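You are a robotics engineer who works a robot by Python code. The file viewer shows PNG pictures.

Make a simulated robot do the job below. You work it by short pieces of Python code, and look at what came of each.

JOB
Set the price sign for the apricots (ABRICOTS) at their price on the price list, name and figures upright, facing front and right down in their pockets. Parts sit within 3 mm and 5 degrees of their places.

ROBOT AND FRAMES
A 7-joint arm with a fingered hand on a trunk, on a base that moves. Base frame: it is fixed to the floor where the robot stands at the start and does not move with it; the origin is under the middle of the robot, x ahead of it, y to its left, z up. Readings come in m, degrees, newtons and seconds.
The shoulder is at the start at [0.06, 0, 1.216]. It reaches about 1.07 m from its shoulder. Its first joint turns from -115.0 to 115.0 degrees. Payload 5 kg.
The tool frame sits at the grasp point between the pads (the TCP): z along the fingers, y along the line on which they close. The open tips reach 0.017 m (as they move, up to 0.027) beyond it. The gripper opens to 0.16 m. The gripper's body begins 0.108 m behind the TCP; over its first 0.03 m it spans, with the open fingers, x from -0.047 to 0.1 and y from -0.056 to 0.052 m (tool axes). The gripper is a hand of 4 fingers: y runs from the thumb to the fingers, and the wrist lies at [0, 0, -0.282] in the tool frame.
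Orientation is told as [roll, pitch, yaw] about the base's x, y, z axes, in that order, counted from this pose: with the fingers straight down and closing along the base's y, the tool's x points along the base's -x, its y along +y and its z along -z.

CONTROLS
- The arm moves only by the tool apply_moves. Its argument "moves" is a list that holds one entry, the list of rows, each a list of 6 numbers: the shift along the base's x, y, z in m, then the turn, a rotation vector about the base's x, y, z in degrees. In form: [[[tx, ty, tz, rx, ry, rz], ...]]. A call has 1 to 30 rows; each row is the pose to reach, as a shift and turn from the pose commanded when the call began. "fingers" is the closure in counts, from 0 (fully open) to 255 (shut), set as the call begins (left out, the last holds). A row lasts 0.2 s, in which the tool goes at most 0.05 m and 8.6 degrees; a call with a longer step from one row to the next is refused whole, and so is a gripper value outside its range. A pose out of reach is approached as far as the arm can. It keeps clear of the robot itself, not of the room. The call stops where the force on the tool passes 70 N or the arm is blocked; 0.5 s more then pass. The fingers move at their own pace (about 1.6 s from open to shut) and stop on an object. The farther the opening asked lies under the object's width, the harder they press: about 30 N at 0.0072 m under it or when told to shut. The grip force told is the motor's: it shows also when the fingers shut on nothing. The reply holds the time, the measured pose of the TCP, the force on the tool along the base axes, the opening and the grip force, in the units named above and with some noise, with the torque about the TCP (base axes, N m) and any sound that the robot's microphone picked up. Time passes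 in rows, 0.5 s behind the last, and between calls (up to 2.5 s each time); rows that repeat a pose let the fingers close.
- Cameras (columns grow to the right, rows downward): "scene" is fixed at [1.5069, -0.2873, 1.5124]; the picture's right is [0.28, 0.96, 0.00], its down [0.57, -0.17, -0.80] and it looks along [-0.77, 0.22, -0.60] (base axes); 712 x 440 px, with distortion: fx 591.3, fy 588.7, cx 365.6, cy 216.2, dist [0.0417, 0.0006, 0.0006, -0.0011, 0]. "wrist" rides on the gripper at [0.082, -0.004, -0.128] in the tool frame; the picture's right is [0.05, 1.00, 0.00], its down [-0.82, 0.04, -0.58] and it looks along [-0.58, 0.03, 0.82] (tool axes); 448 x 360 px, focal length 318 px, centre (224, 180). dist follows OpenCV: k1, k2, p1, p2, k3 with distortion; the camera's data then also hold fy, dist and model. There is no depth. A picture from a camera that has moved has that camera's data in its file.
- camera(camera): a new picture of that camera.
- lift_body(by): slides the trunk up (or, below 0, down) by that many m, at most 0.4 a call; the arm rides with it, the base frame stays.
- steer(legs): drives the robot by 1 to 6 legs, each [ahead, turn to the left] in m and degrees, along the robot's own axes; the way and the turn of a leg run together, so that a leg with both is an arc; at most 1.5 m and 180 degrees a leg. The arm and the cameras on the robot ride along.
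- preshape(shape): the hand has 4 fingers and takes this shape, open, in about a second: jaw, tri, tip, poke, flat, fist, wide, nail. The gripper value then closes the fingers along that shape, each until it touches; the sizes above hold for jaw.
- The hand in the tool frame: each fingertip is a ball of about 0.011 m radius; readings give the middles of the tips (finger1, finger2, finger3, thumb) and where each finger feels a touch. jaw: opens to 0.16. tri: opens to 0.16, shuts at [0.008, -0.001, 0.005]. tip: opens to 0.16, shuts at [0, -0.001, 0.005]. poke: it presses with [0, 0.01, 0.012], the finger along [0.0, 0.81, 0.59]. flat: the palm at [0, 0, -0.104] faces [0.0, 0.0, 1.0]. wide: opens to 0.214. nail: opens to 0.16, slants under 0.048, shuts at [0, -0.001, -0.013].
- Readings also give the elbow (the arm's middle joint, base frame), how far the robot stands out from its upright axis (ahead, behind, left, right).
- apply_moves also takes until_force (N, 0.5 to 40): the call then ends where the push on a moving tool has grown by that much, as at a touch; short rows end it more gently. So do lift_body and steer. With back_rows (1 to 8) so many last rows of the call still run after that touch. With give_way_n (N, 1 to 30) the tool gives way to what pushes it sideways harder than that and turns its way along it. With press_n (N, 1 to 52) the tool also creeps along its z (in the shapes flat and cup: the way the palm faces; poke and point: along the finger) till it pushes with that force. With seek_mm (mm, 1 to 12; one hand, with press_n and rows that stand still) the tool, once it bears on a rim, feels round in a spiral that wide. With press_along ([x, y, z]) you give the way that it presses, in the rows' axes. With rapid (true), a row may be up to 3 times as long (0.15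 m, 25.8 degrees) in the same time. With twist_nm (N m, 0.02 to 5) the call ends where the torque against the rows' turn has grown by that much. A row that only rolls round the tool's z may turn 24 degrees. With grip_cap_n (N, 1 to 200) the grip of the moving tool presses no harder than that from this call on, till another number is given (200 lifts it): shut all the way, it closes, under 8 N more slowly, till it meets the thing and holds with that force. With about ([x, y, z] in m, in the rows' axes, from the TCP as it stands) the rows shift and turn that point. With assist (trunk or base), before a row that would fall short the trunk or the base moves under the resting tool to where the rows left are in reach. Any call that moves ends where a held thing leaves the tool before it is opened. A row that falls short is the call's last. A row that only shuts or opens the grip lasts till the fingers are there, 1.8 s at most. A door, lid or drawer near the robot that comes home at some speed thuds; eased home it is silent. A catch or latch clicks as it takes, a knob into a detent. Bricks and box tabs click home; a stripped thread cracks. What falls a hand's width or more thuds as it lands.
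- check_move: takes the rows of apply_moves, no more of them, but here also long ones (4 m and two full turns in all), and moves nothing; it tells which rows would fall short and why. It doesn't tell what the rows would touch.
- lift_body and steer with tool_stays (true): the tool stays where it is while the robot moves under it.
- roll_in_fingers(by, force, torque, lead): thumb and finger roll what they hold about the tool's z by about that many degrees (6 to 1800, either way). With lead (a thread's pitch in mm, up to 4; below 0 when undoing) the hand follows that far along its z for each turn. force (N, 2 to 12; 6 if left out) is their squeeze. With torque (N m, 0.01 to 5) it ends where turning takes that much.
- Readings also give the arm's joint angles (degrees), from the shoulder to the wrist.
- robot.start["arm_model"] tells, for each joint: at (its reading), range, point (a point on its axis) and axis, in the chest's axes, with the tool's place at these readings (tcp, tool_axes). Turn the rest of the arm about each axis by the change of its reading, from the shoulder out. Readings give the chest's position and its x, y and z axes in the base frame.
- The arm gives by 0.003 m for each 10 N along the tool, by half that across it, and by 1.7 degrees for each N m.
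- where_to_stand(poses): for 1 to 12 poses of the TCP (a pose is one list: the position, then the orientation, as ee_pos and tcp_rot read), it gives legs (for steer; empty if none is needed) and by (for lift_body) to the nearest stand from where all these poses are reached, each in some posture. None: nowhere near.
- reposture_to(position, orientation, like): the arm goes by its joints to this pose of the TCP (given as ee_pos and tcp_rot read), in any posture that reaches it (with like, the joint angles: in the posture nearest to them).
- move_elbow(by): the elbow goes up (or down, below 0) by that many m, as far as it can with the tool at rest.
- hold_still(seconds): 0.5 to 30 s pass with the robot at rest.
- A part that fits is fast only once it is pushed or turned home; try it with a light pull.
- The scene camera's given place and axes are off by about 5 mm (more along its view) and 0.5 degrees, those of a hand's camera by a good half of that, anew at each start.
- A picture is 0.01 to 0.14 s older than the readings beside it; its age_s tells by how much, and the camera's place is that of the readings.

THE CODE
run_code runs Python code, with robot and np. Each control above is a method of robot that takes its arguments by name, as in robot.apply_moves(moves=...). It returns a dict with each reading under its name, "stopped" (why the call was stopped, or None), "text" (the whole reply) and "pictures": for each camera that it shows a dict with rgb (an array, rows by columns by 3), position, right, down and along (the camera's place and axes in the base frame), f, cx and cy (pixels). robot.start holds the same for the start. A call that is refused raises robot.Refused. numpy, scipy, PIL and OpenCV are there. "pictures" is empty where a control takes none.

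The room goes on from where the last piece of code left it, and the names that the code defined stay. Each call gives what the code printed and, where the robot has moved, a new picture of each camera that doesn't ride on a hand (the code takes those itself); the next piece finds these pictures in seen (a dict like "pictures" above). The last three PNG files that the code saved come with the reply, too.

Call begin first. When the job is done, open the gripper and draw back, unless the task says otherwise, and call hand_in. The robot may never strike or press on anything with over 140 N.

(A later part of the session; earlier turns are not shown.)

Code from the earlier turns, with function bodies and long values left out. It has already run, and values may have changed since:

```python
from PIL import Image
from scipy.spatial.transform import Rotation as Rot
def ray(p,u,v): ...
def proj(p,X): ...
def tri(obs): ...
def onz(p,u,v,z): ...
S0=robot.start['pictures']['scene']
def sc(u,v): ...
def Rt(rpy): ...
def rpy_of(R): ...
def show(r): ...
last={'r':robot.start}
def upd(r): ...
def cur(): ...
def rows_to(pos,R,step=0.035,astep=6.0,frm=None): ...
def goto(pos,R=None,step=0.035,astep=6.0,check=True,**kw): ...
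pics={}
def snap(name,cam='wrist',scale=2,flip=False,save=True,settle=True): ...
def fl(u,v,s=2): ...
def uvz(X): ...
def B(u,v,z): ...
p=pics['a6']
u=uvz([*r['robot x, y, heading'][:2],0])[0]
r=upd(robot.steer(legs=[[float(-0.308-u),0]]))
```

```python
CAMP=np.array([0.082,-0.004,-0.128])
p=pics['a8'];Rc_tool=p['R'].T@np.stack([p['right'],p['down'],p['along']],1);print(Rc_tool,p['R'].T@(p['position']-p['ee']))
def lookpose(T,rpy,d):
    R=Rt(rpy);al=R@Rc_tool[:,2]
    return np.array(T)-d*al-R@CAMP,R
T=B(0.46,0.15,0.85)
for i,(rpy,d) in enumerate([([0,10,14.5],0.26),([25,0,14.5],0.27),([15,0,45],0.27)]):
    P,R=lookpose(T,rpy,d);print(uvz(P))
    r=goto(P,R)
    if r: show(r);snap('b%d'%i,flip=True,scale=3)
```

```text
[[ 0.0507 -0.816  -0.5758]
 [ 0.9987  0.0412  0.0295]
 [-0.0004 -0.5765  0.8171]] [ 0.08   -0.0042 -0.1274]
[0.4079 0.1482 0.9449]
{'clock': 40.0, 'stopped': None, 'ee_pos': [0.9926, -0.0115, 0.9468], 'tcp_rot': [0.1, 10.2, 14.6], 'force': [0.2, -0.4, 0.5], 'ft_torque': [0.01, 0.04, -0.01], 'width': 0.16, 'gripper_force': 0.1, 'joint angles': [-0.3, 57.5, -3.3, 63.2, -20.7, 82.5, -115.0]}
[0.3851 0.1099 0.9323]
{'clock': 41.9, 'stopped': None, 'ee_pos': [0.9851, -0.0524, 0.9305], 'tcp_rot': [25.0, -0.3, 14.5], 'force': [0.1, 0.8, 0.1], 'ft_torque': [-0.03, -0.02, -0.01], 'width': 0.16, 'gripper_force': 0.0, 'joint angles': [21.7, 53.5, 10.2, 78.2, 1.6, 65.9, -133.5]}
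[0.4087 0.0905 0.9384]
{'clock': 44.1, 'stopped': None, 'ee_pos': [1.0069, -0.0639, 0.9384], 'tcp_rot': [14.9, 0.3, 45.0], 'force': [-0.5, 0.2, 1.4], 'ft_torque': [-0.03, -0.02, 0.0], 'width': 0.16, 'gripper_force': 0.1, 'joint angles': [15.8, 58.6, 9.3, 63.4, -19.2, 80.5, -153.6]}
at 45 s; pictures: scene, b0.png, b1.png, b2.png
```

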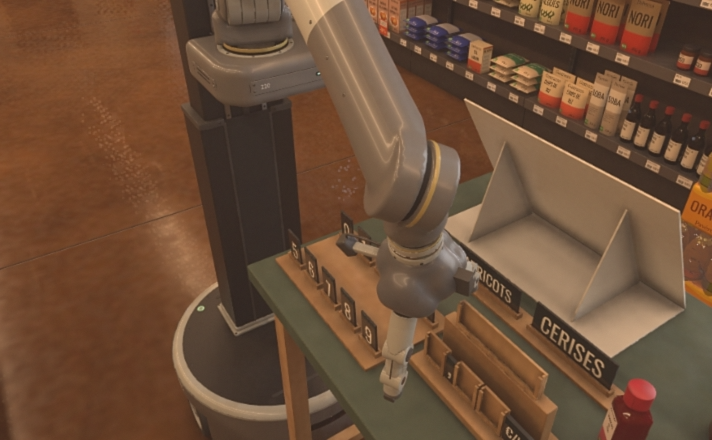

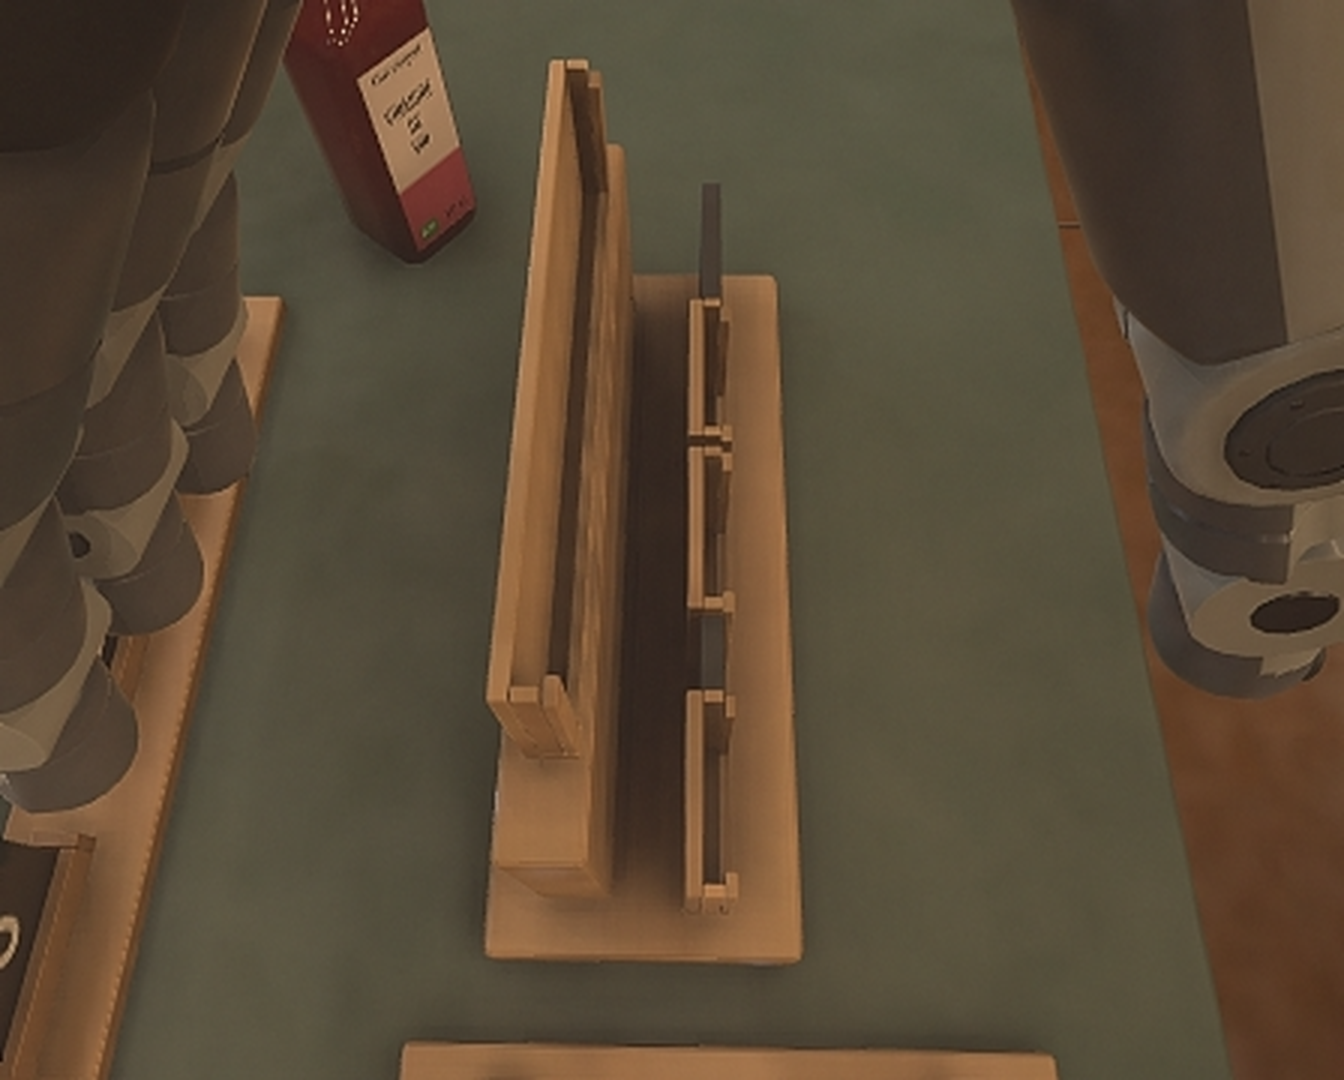

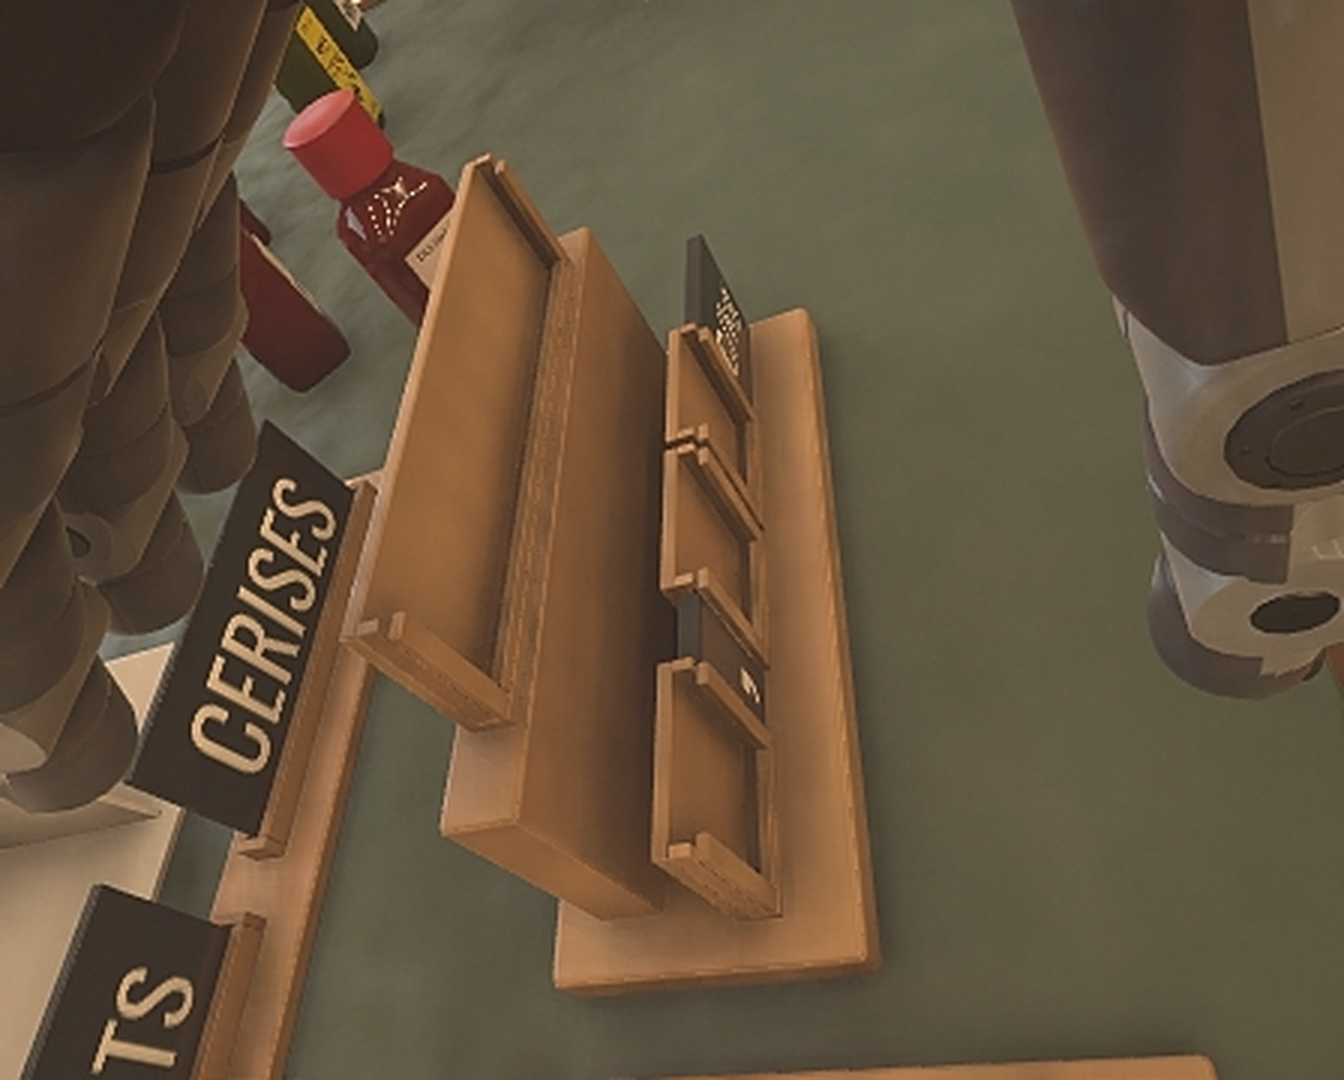

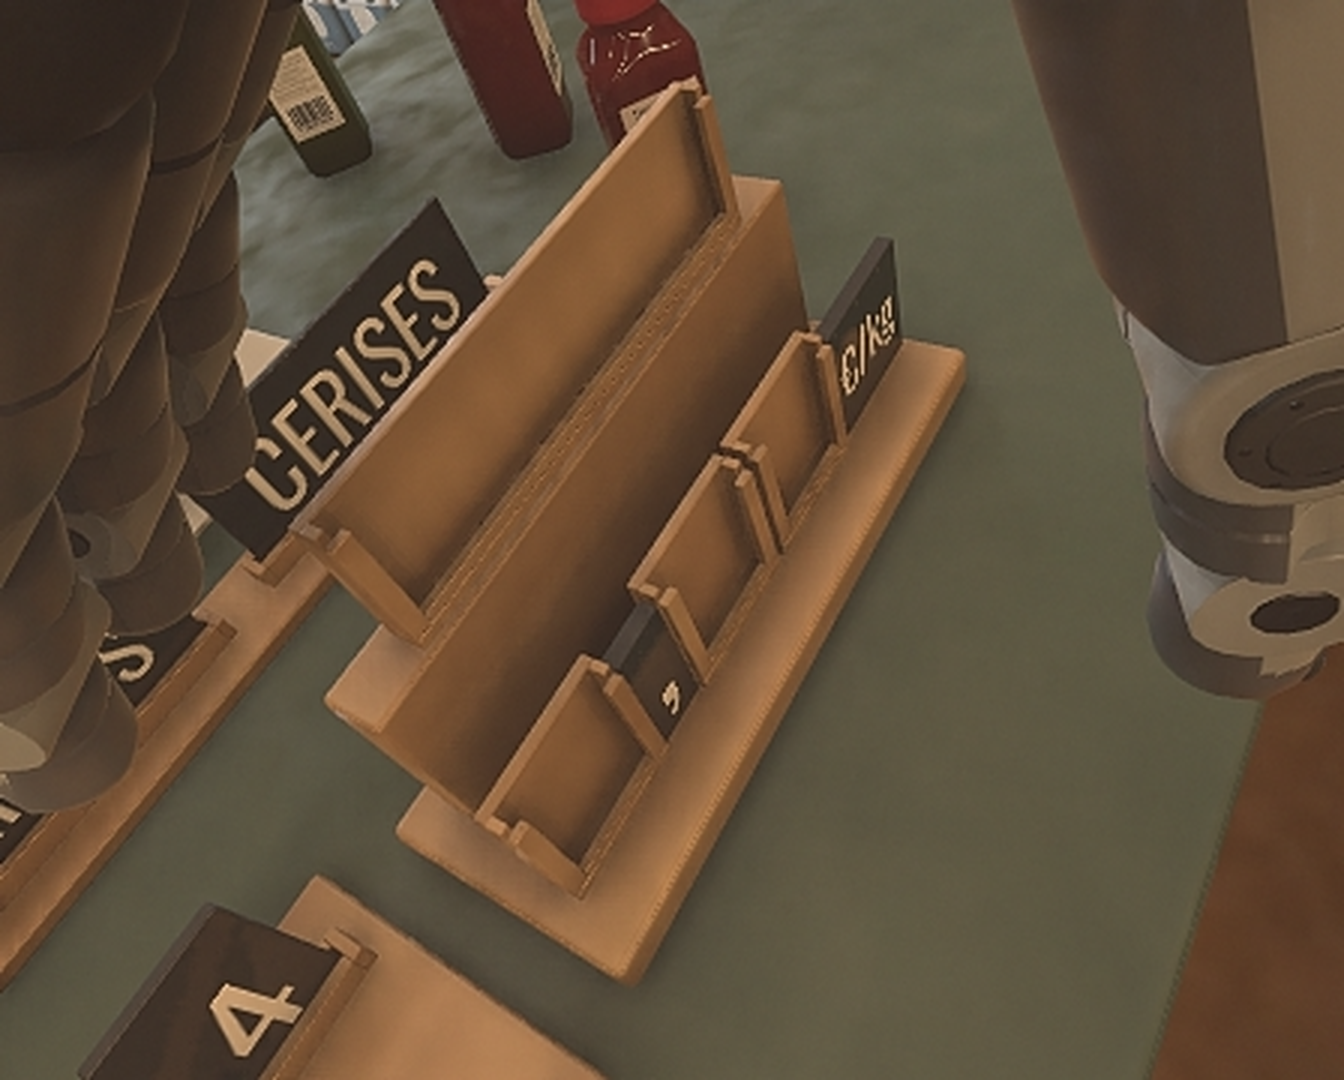

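```python
P,R=cur();r=goto(P+[0,0,0.06],R)
F={'base_nb':[(487,955),(556,985),(397,829)],'base_nf':[(801,958),(866,960),(622,970)],'base_ff':[(775,277),(805,308),(963,350)],
'tier_nb':[(493,860),(441,830),(325,701)],'tier_nf':[(587,864),(517,820),(380,737)],'tier_ff':[(623,146),(585,228),(779,181)],
'name_nb':[(488,699),(340,640),(290,527)],'name_fb':[(551,60),(468,162),(672,82)],
'p1n':[(686,897),(652,860),(474,818)],'p1f':[(687,691),(656,664),(581,655)],'p2n':[(688,609),(661,592),(628,586)],'p2f':[(689,449),(664,452),(714,455)],
'p3n':[(689,436),(665,444),(721,446)],'p3f':[(690,301),(668,331),(796,331)],'kgb':[(703,184),(687,238),(878,238)],'kgf':[(720,184),(699,235),(892,239)]}
X3={}
for k,o in F.items():
    X,e=tri([(pics['b%d'%i],*fl(*o[i],3)) for i in range(3)]);X3[k]=X;print(k,uvz(X),e)
for a,b in [('base_nf','base_ff'),('tier_nf','tier_ff'),('name_nb','name_fb'),('p1n','p3f')]:
    d=X3[b]-X3[a];print(np.degrees(np.arctan2(d[1],d[0])),np.linalg.norm(d))
```

```text
base_nb [0.3547 0.1971 0.8146] [0.0009, 0.0017, 0.0012]
base_nf [0.3553 0.1155 0.8133] [0.001, 0.0019, 0.0014]
base_ff [0.5796 0.115  0.8148] [0.0007, 0.0014, 0.0015]
tier_nb [0.3698 0.184  0.8866] [0.0012, 0.0014, 0.0002]
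tier_nf [0.3693 0.1652 0.8861] [0.0012, 0.0013, 0.0004]
tier_ff [0.5641 0.1653 0.8874] [0.0009, 0.0019, 0.0013]
name_nb [0.3907 0.1789 0.9309] [0.0009, 0.0015, 0.0008]
name_fb [0.5447 0.1784 0.9309] [0.0004, 0.0005, 0.0008]
p1n [0.3656 0.1455 0.8649] [0.0008, 0.0013, 0.0006]
p1f [0.4114 0.1456 0.8653] [0.0008, 0.0013, 0.0005]
p2n [0.433  0.1457 0.864 ] [0.0008, 0.0015, 0.0012]
p2f [0.4786 0.1455 0.8647] [0.0006, 0.0013, 0.0011]
p3n [0.4827 0.1457 0.8638] [0.0008, 0.0015, 0.001]
p3f [0.5284 0.1455 0.8646] [0.0007, 0.0013, 0.0012]
kgb [0.5775 0.1416 0.8605] [0.0004, 0.001, 0.0008]
kgf [0.5767 0.1366 0.8612] [0.0007, 0.0016, 0.0011]
16.390051465807673 0.22430201252329068
16.525431441740928 0.1947769464833877
16.30457199836764 0.15399422490846681
16.50586198903575 0.1628139710921483
at 45 s; pictures: scene
```

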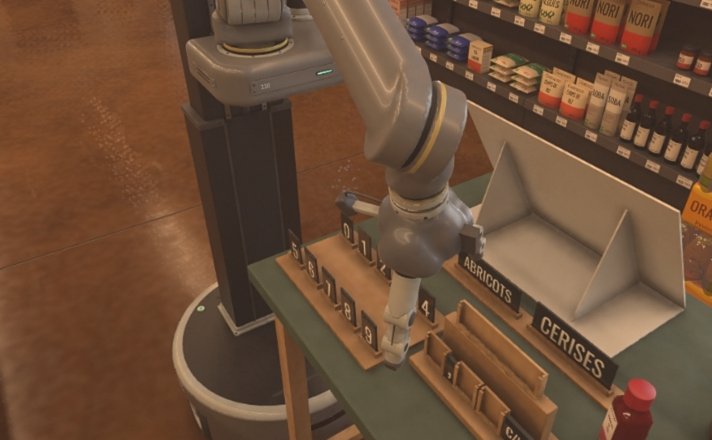

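```python
r=goto(B(0.42,-0.06,1.08),[0,0,16.5]);show(r)
r=upd(robot.preshape(shape='tip'));print(r['text'])
def grip(c,n=1,**kw):
    return upd(robot.apply_moves(moves=[[[0,0,0,0,0,0]]*n],fingers=c,**kw))
def crop(p,X,half,name,scale=4,flip=False):
    u,v=proj(p,X)[0];u=int(round(u));v=int(round(v))
    hx,hy=(half,half) if np.isscalar(half) else half
    im=Image.fromarray(p['rgb']).crop((u-hx,v-hy,u+hx,v+hy)).resize((2*hx*scale,2*hy*scale),Image.LANCZOS)
    if flip: im=im.rotate(180)
    if name: im.save(name+'.png')
    return im,(u-hx,v-hy)
p=snap('s',cam='scene',save=False);a,_=crop(p,cur()[0]+[0,0,0.07],130,None,3)
w1=snap('w',save=False)
r=grip(245);print(r['text'])
p=snap('s',cam='scene',save=False);b,_=crop(p,cur()[0]+[0,0,0.07],130,None,3)
w2=snap('w2',flip=True)
Image.fromarray(np.hstack([a,b])).save('c.png')
```

```text
{'clock': 47.1, 'stopped': None, 'ee_pos': [1.0603, -0.2091, 1.0797], 'tcp_rot': [0.2, -0.2, 16.2], 'force': [-0.7, 0.3, 0.0], 'ft_torque': [0.01, -0.04, -0.03], 'width': 0.16, 'gripper_force': 0.0, 'joint angles': [17.3, 48.5, -2.6, 59.0, -22.8, 85.9, -134.6]}
clock: 48.0
ee_pos: [1.0605, -0.2089, 1.0793]
tcp_rot: [0.0, -0.2, 16.2]
force: [-0.6, 0.5, 0.4]
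ft_torque: [0.0, 0.0, -0.01]
width: 0.16
gripper_force: 0.2
shape: tip
fingertips: [[0.0305, 0.1203, -0.0114], [0.0001, 0.0904, 0.0058], [-0.0298, 0.121, -0.0119], [-0.0002, -0.0925, 0.0043]]
joint angles: [17.2, 48.6, -2.6, 59.0, -22.9, 85.9, -134.7]
elbow: [0.6726, -0.1882, 1.4444]
trunk travel left (down, up): [-0.823, 0.167]
robot x, y, heading: [0.2986, -0.196, 16.3]
stands out: [0.793, 0.302, 0.345, 0.345]
chest position: [0.3018, -0.1959, 1.2149]
chest axes: [[0.9602, 0.2792, -0.0001], [-0.2792, 0.9602, 0.0], [0.0001, 0.0, 1.0]]
clock: 52.3
ee_pos: [1.0605, -0.2089, 1.0793]
tcp_rot: [0.0, -0.2, 16.2]
force: [-0.4, -0.1, 0.1]
mean force: [0.06, 0.13, 0.05]
ft_torque: [-0.02, 0.0, 0.0]
width: 0.0077
gripper_force: 0.0
shape: tip
fingertips: [[0.0298, 0.1158, -0.0084], [0.0005, 0.0052, 0.0028], [-0.0302, 0.1163, -0.0071], [0.0001, -0.0138, 0.0022]]
joint angles: [17.2, 48.6, -2.6, 59.0, -22.9, 85.9, -134.7]
elbow: [0.6726, -0.1882, 1.4444]
joints allow a turn about the tool's z of: [360.0, -40.0]
trunk travel left (down, up): [-0.823, 0.167]
robot x, y, heading: [0.2986, -0.196, 16.3]
stands out: [0.793, 0.302, 0.345, 0.345]
chest position: [0.3018, -0.1959, 1.2149]
chest axes: [[0.9602, 0.2792, -0.0001], [-0.2792, 0.9602, 0.0], [0.0001, 0.0, 1.0]]
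at 53 s; pictures: scene, w2.png, c.png
```

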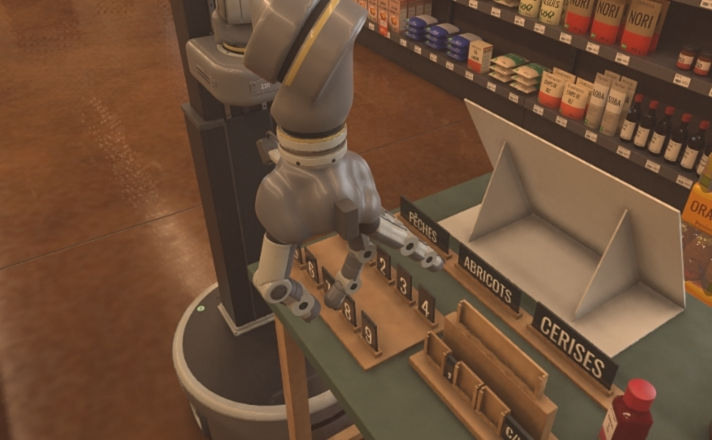

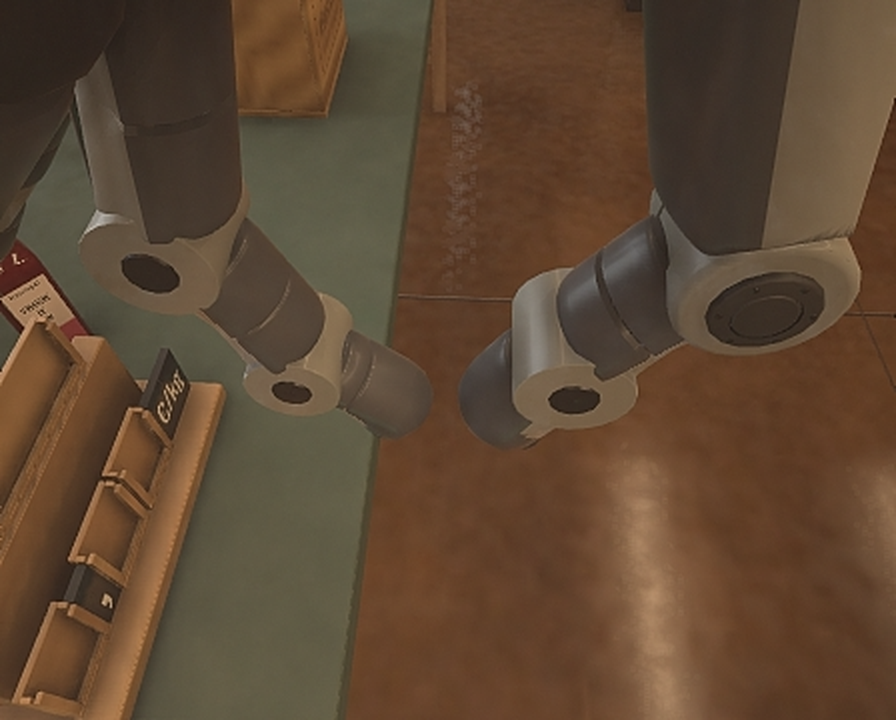

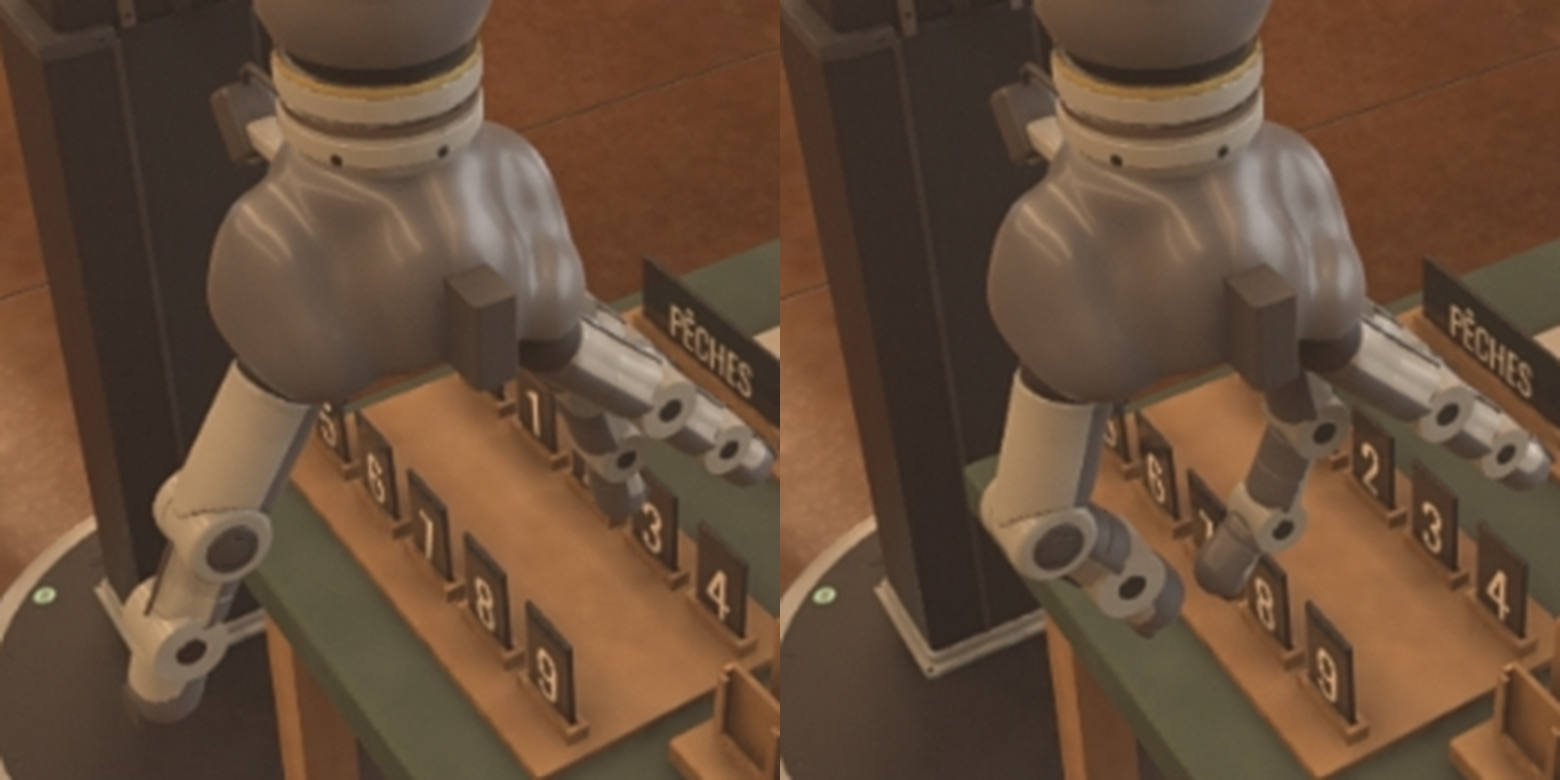

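```python
def toolplane(p,u,v,x=0):
    o,d=ray(p,u,v);o=p['R'].T@(o-p['ee']);d=p['R'].T@d
    return o+d*(x-o[0])/d[0]
p=pics['w2']
for n,uv,x in [('f tipin',(432,400),0),('f tipbot',(390,438),0),('f out1',(340,408),0),('fj1 c',(291,392),0.009),('fj1 out',(245,385),0.009),('fj1 bot',(295,416),0.009),('fout2',(245,367),0),('fout3',(202,316),0),('fj2c',(151,272),0.011),('fj2out',(80,255),0.011),('fj2bot',(160,314),0.011),('t in',(459,400),0),('tbot',(505,448),0),('tj1',(574,398),0.012),('tj1out',(637,390),0.012),('tj2',(765,312),0.014),('tj2out',(860,275),0.014)]:
    print(n,toolplane(p,*fl(*uv),x))
r=upd(robot.preshape(shape='jaw'))
r=grip(0)
for i,(T,rpy,d) in enumerate([(B(0.27,0.2,0.85),[0,15,16.5],0.30),(B(0.27,0.22,0.85),[25,0,30],0.36),(B(0.13,0.12,0.85),[25,10,30],0.36)]):
    P,R=lookpose(T,rpy,d);print(uvz(P))
    r=goto(P,R)
    if r: show(r);snap('c%d'%i,flip=True,scale=3)
```

```text
f tipin [0.     0.0038 0.0066]
f tipbot [0.     0.0157 0.0275]
f out1 [0.     0.0274 0.0125]
fj1 c [ 0.009   0.034  -0.0089]
fj1 out [ 0.009   0.0437 -0.0109]
fj1 bot [0.009  0.0351 0.0017]
fout2 [ 0.      0.0475 -0.0044]
fout3 [ 0.      0.0518 -0.0231]
fj2c [ 0.011   0.0493 -0.0485]
fj2out [ 0.011   0.0598 -0.0519]
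fj2bot [ 0.011   0.052  -0.0372]
t in [ 0.     -0.0029  0.006 ]
tbot [ 0.     -0.016   0.0302]
tj1 [ 0.012  -0.0266 -0.0164]
tj1out [ 0.012  -0.0384 -0.0204]
tj2 [ 0.014  -0.0519 -0.0481]
tj2out [ 0.014  -0.062  -0.0573]
[0.2127 0.1952 0.9866]
{'clock': 57.0, 'stopped': None, 'ee_pos': [0.7954, -0.0215, 0.9874], 'tcp_rot': [-0.1, 15.1, 16.6], 'force': [-0.2, 0.3, -0.8], 'ft_torque': [-0.05, -0.01, 0.01], 'width': 0.1596, 'gripper_force': 0.1, 'joint angles': [-2.7, 32.2, 0.7, 104.8, -18.3, 68.1, -105.8]}
[0.1659 0.1166 0.9978]
{'clock': 59.2, 'stopped': None, 'ee_pos': [0.77, -0.1058, 0.996], 'tcp_rot': [24.9, -0.5, 30.1], 'force': [-0.5, -1.1, -0.2], 'ft_torque': [0.05, 0.01, -0.02], 'width': 0.1596, 'gripper_force': 0.1, 'joint angles': [29.8, 26.3, 11.2, 117.8, 4.3, 60.5, -154.3]}
[0.0528 0.0231 1.0173]
{'clock': 61.2, 'stopped': None, 'ee_pos': [0.6884, -0.2302, 1.0169], 'tcp_rot': [25.1, 9.8, 29.6], 'force': [0.3, -1.0, 0.1], 'ft_torque': [-0.02, 0.02, 0.02], 'width': 0.1596, 'gripper_force': 0.0, 'joint angles': [35.8, 21.9, 2.6, 121.1, -10.0, 73.5, -161.8]}
at 62 s; pictures: scene, c0.png, c1.png, c2.png
```

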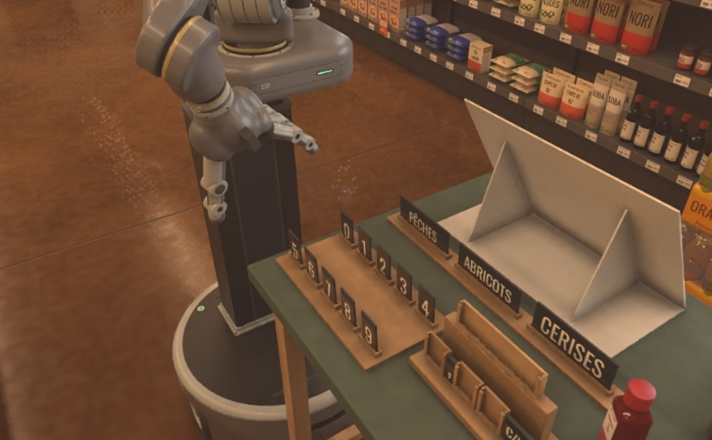

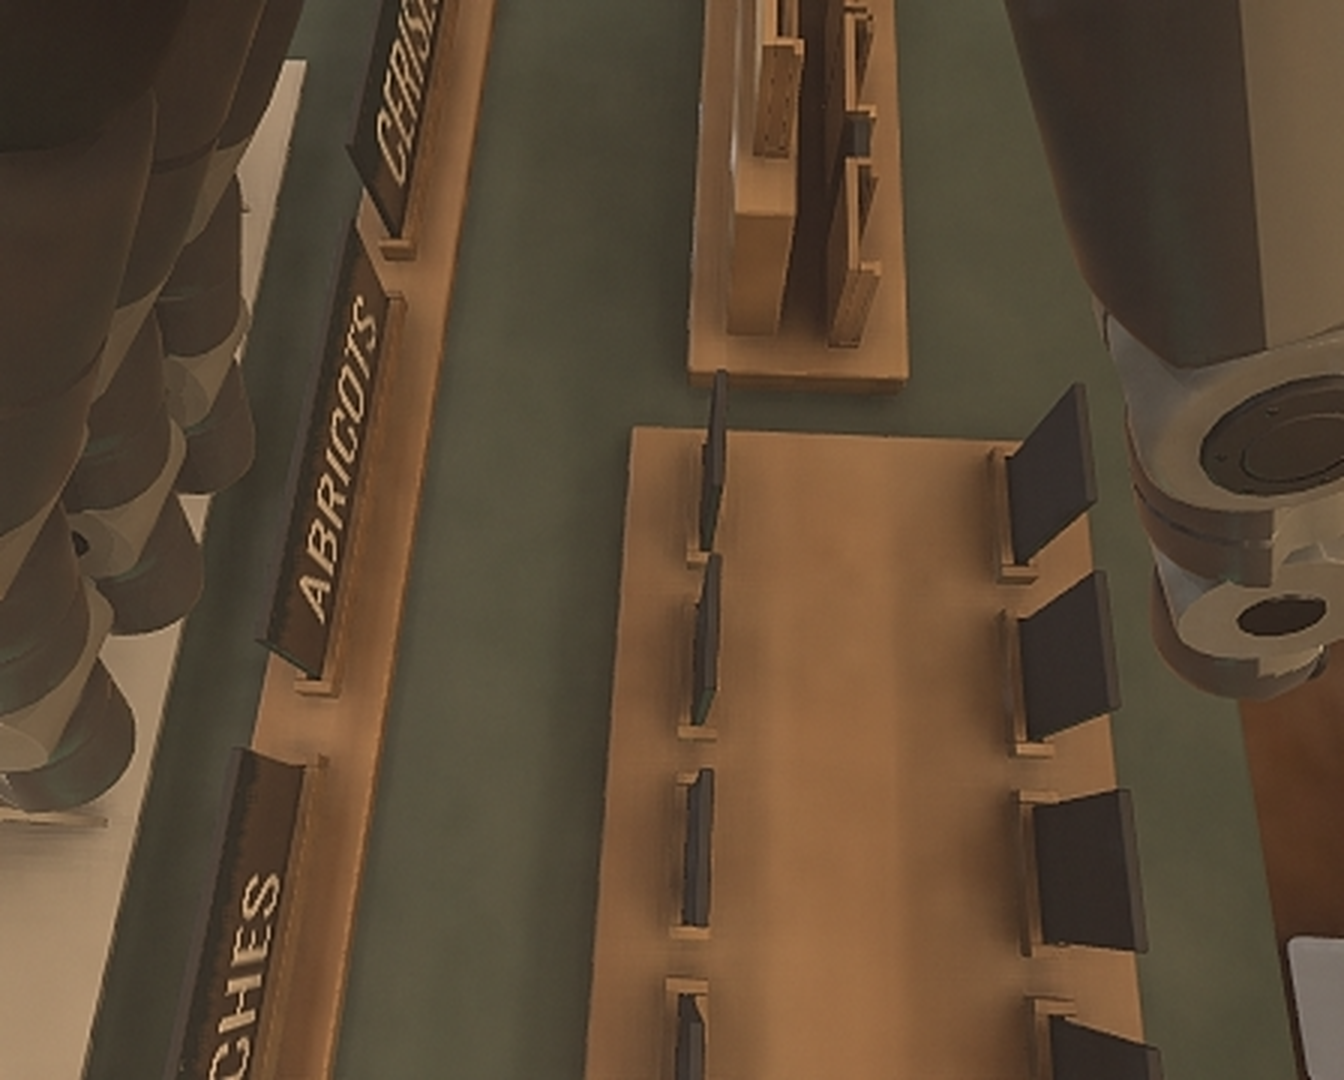

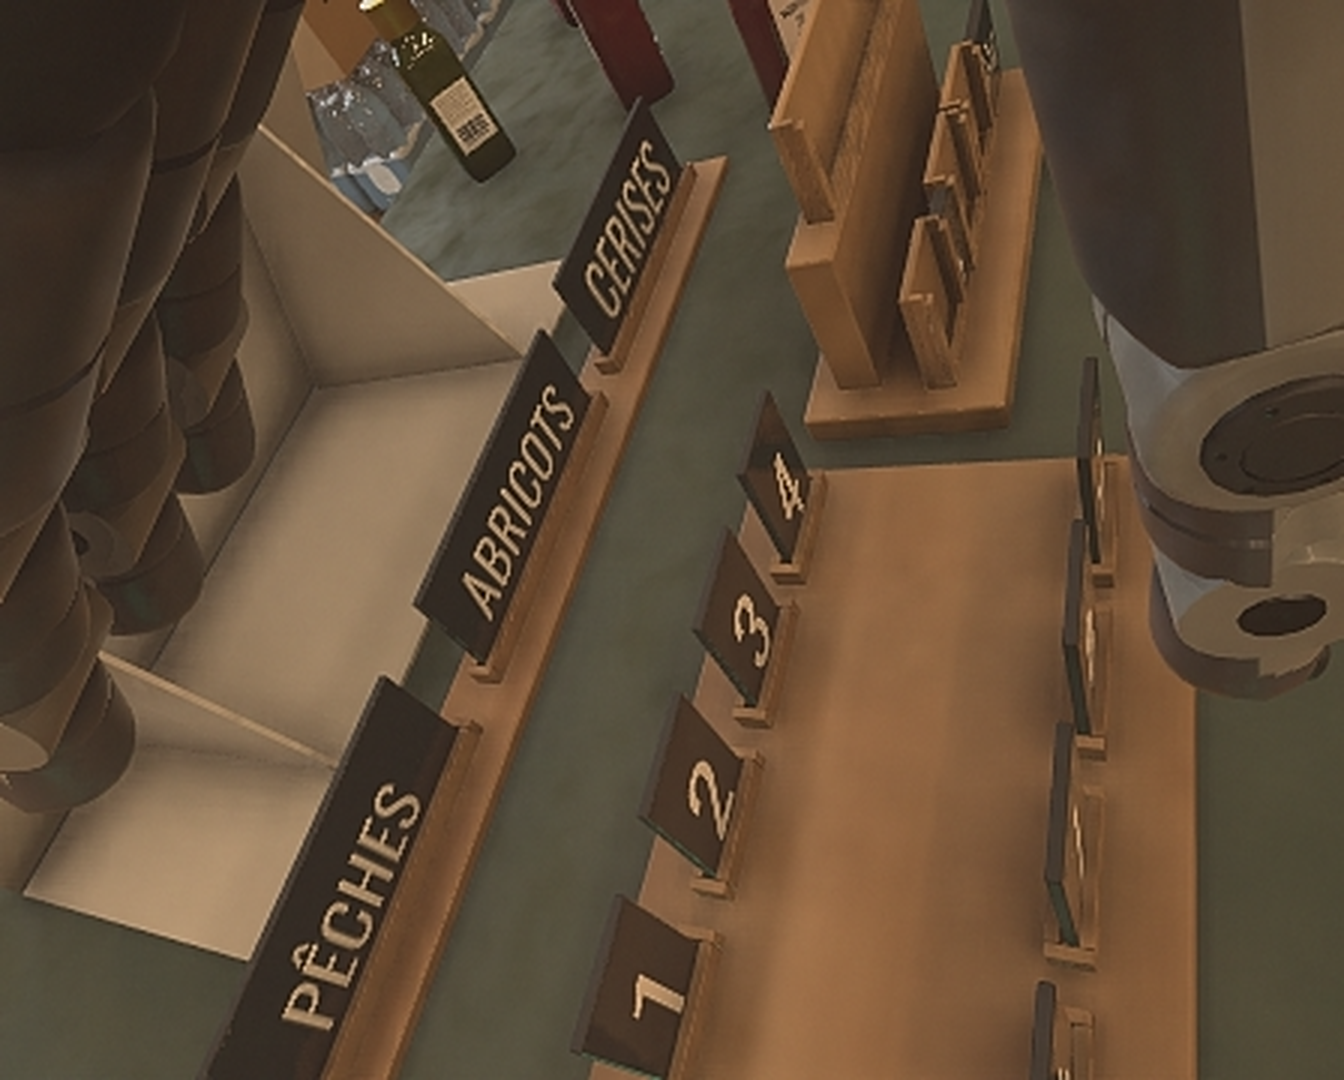

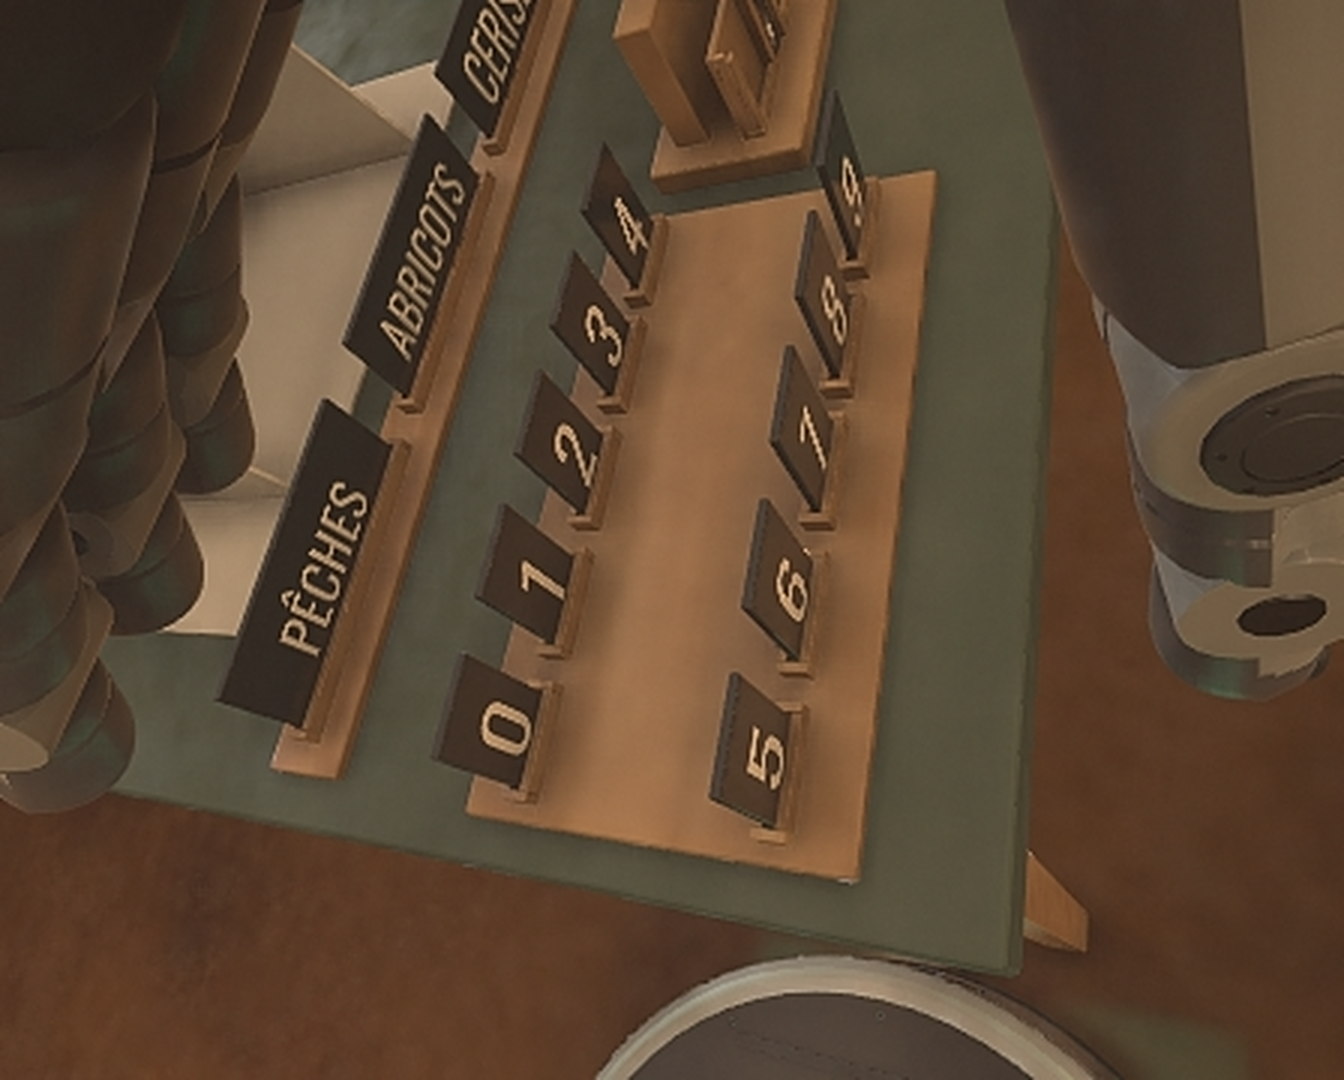

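```python
OBS={k:{'b%d'%i:o[i] for i in range(3)} for k,o in F.items()}
G={'t4f':[(728,371),(770,392),(606,143)],'t4n':[(723,485),(744,477),(587,208)],
't7f':[(1130,791),(1072,725),(794,347)],'t7n':[(1146,951),(1062,880),(779,441)],
't8f':[(1104,571),(1082,521),(816,212)],'t9f':[(1085,384),(1097,358),(838,92)],
't2f':[(713,769),(684,694),(543,371)],'t2n':[(709,925),(649,818),(521,456)],
'abn':[(268,643),(421,607),(349,344)],'abf':[(357,218),(545,331),(431,114)],
'base_nb':[(688,369),(805,421),(650,180)],'base_nf':[(909,378),(1009,409),(806,151)],
'tier_nb':[(735,212),(785,264),(612,37)],'tier_nf':[(795,215),(834,263),(650,29)],
'p1n':[(848,266),(898,298),(706,60)],'h4':[(712,556),(803,571),(650,292)],'h7':[(1070,950),(1096,951),(833,518)]}
for k,o in G.items():
    OBS.setdefault(k,{}).update({'c%d'%i:o[i] for i in range(3)})
del OBS['h7'],OBS['h4']
OBS['name_nb'].update({'c0':(754,37),'c1':(768,126)})
from scipy.optimize import least_squares
def campose(p,x):
    Rc=np.stack([p['right'],p['down'],p['along']],1)
    pos=p['position']+Rc@x[:3]
    Rc=Rc@Rot.from_rotvec(x[3:6]).as_matrix()
    q=dict(p);q['position']=pos;q['right'],q['down'],q['along']=Rc.T
    return q
def pj(p,X):
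    X=np.atleast_2d(X)-p['position']
    z=X@p['along']
    return np.stack([p['cx']+p['f']*(X@p['right'])/z,p['cy']+p['f']*(X@p['down'])/z],1)
def BA(OBS,verbose=True):
    ks=list(OBS);ns=sorted({n for o in OBS.values() for n in o})
    X0=np.array([tri([(pics[n],*fl(*uv,3)) for n,uv in OBS[k].items()])[0] for k in ks])
    def res(x):
        he=x[:6];dv=x[6:6+6*len(ns)].reshape(-1,6);X=x[6+6*len(ns):].reshape(-1,3)
        cams={n:campose(pics[n],he+dv[i]) for i,n in enumerate(ns)}
        o=[(pj(cams[n],X[j])[0]-fl(*uv,3))/0.5 for j,k in enumerate(ks) for n,uv in OBS[k].items()]
        return np.r_[np.ravel(o),he[:3]/0.003,he[3:]/0.006,(dv[:,:3]/0.0004).ravel(),(dv[:,3:]/0.0015).ravel()]
    s=least_squares(res,np.r_[np.zeros(6+6*len(ns)),X0.ravel()],loss='soft_l1',x_scale=1e-3)
    he=s.x[:6];X=s.x[6+6*len(ns):].reshape(-1,3)
    cov=np.linalg.inv(s.jac.T@s.jac)
    print('he',he[:3]*1000,np.degrees(he[3:]),'sd',np.sqrt(np.diag(cov))[:6]*[1e3,1e3,1e3,57,57,57],'rms',np.sqrt(np.mean(s.fun**2)))
    print(s.x[6:6+6*len(ns)].reshape(-1,6)*[1e3,1e3,1e3,57,57,57])
    if verbose:
        for k,x in zip(ks,X):print(k,uvz(x))
    return he,dict(zip(ks,X))
HE,X3=BA(OBS)
```

```text
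he [-1.4593  0.0535 -4.224 ] [ 0.044   0.4884 -0.108 ] sd [1.5737 1.6841 1.6526 0.1743 0.2339 0.1825] rms 0.8643520673407095
[[ 0.1274 -0.1293 -1.4648 -0.0113  0.0135 -0.0016]
 [-0.3965  1.1246  0.1545 -0.0469 -0.1405  0.0222]
 [ 0.0242 -0.0966  0.0169  0.0517  0.0176 -0.0275]
 [ 0.165  -0.176   0.0616  0.0572  0.0691 -0.0475]
 [-0.1919 -0.0903  0.218   0.0257 -0.0409  0.0719]
 [ 0.1412  0.0925 -0.0721 -0.0881  0.0498 -0.0138]]
base_nb [0.3526 0.1981 0.8141]
base_nf [0.3533 0.1145 0.8126]
base_ff [0.581  0.1156 0.8149]
tier_nb [0.3679 0.1841 0.8877]
tier_nf [0.3676 0.1652 0.8867]
tier_ff [0.5656 0.1662 0.8886]
name_nb [0.3895 0.1791 0.9326]
name_fb [0.5459 0.1795 0.9326]
p1n [0.3639 0.145  0.8662]
p1f [0.4105 0.1454 0.866 ]
p2n [0.4323 0.1456 0.8646]
p2f [0.4787 0.1458 0.8654]
p3n [0.4829 0.146  0.8645]
p3f [0.5294 0.1461 0.8652]
kgb [0.5792 0.1424 0.861 ]
kgf [0.5784 0.1372 0.8618]
t4f [0.318  0.1839 0.8733]
t4n [0.279  0.1839 0.8743]
t7f [0.1967 0.0735 0.8738]
t7n [0.1584 0.0733 0.8736]
t8f [0.2577 0.0744 0.8737]
t9f [0.3187 0.0739 0.873 ]
t2f [0.1963 0.1834 0.874 ]
t2n [0.1574 0.183  0.8741]
abn [0.2257 0.3131 0.8687]
abf [0.3738 0.3126 0.8691]
at 62 s; pictures: none, as the robot has not moved
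```

```python
for n,p in pics.items():
    if 'dist' in p: continue
    Rc=p['R'].T@np.stack([p['right'],p['down'],p['along']],1)
    print(n,p['R'].T@(p['position']-p['ee']),Rot.from_matrix(Rc_tool.T@Rc).as_rotvec(degrees=True),p['age_s'])
def snap(name,cam='wrist',scale=3,flip=True,save=True,settle=1.0,n=3):
    if settle: upd(robot.hold_still(seconds=settle))
    ps=[robot.camera(camera=cam)['pictures'][cam] for i in range(n)]
    p=dict(ps[-1]);p['f32']=np.mean([q['rgb'].astype(np.float32) for q in ps],0);p['rgb']=p['f32'].round().astype(np.uint8)
    p['spread']=np.ptp([q['position'] for q in ps],axis=0)
    for k in['position','right','down','along']:p[k]=np.mean([q[k] for q in ps],0)
    p['ee'],p['R']=cur();p['tips']=np.array(last['r']['fingertips']);pics[name]=p
    if save:
        im=Image.fromarray(p['rgb']);im=im.resize((im.width*scale,im.height*scale),Image.LANCZOS)
        if flip and cam=='wrist': im=im.rotate(180)
        im.save(name+'.png')
    return p
r=goto(B(0.2,0.1,1.02),[0,10,16.5])
r=goto(B(0.38,0.145,1.0),[0,15,16.5])
for i,(P,rpy) in enumerate([(B(0.38,0.145,0.96),[0,20,16.5]),(B(0.46,0.14,0.96),[0,0,16.5]),(B(0.43,0.10,0.98),[20,10,16.5])]):
    r=goto(P,rpy)
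    if r: p=snap('d%d'%i);show(last['r']);print(p['spread'],uvz(p['ee']),uvz(p['position']))
```

```text
a1 [ 0.0815 -0.0015 -0.1279] [-0.1032  0.1481 -0.0792] 0.052
a2 [ 0.0829 -0.0026 -0.1279] [-0.081  -0.0332  0.0392] 0.049
a3 [ 0.0824 -0.004  -0.1267] [-0.1603 -0.0067 -0.093 ] 0.023
a4 [ 0.0813 -0.004  -0.1284] [-0.0633  0.0713 -0.2004] 0.04
a5 [ 0.0826 -0.0044 -0.1279] [0.0083 0.0063 0.0106] 0.04
a6 [ 0.0815 -0.0034 -0.1283] [ 0.0041 -0.0347 -0.1596] 0.026
a7 [ 0.0814 -0.0036 -0.1262] [-0.0253  0.0463  0.0081] 0.051
a8 [ 0.08   -0.0042 -0.1274] [ 0. -0.  0.] 0.022
b0 [ 0.0812 -0.0028 -0.1252] [-0.0127 -0.0706  0.0356] 0.03
b1 [ 0.0851 -0.0023 -0.1264] [-0.0723 -0.008  -0.0683] 0.038
b2 [ 0.0803 -0.0042 -0.1284] [ 0.0178 -0.0051 -0.0126] 0.031
w [ 0.0817 -0.0042 -0.1272] [-0.0346  0.0571 -0.1102] 0.042
w2 [ 0.0817 -0.0042 -0.1272] [-0.0346  0.0587 -0.1124] 0.046
c0 [ 0.0824 -0.0047 -0.126 ] [-0.1227  0.044  -0.0273] 0.033
c1 [ 0.0816 -0.0014 -0.1265] [-0.1768 -0.117   0.0187] 0.026
c2 [ 0.0803 -0.0046 -0.127 ] [ 0.0329 -0.0299 -0.0717] 0.05
{'clock': 66.6, 'stopped': None, 'ee_pos': [0.9681, -0.021, 0.9592], 'tcp_rot': [0.4, 20.2, 16.6], 'force': [-1.0, -0.7, -0.1], 'ft_torque': [0.02, 0.02, -0.02], 'width': 0.1596, 'gripper_force': 0.1, 'joint angles': [2.7, 61.3, 2.5, 55.6, -33.2, 100.2, -121.6]}
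[0. 0. 0.] [0.3809 0.1448 0.9592] [0.3484 0.1406 1.1071]
{'clock': 68.8, 'stopped': None, 'ee_pos': [1.0453, -0.0044, 0.9592], 'tcp_rot': [-0.4, -0.3, 16.3], 'force': [0.5, -0.8, -0.3], 'ft_torque': [-0.01, 0.01, 0.01], 'width': 0.1596, 'gripper_force': 0.1, 'joint angles': [4.3, 56.3, 5.0, 62.5, -25.1, 71.8, -109.1]}
[0. 0. 0.] [0.4596 0.1388 0.9592] [0.3761 0.1382 1.0863]
{'clock': 71.0, 'stopped': None, 'ee_pos': [1.0289, -0.0479, 0.9784], 'tcp_rot': [20.2, 9.7, 16.9], 'force': [-0.2, -0.1, -1.1], 'ft_torque': [0.03, 0.02, 0.0], 'width': 0.1596, 'gripper_force': 0.0, 'joint angles': [17.0, 64.1, 11.5, 48.4, -22.3, 98.0, -131.5]}
[0. 0. 0.] [0.4316 0.1017 0.9784] [0.3707 0.054  1.1084]
at 71 s; pictures: scene, d0.png, d1.png, d2.png
```

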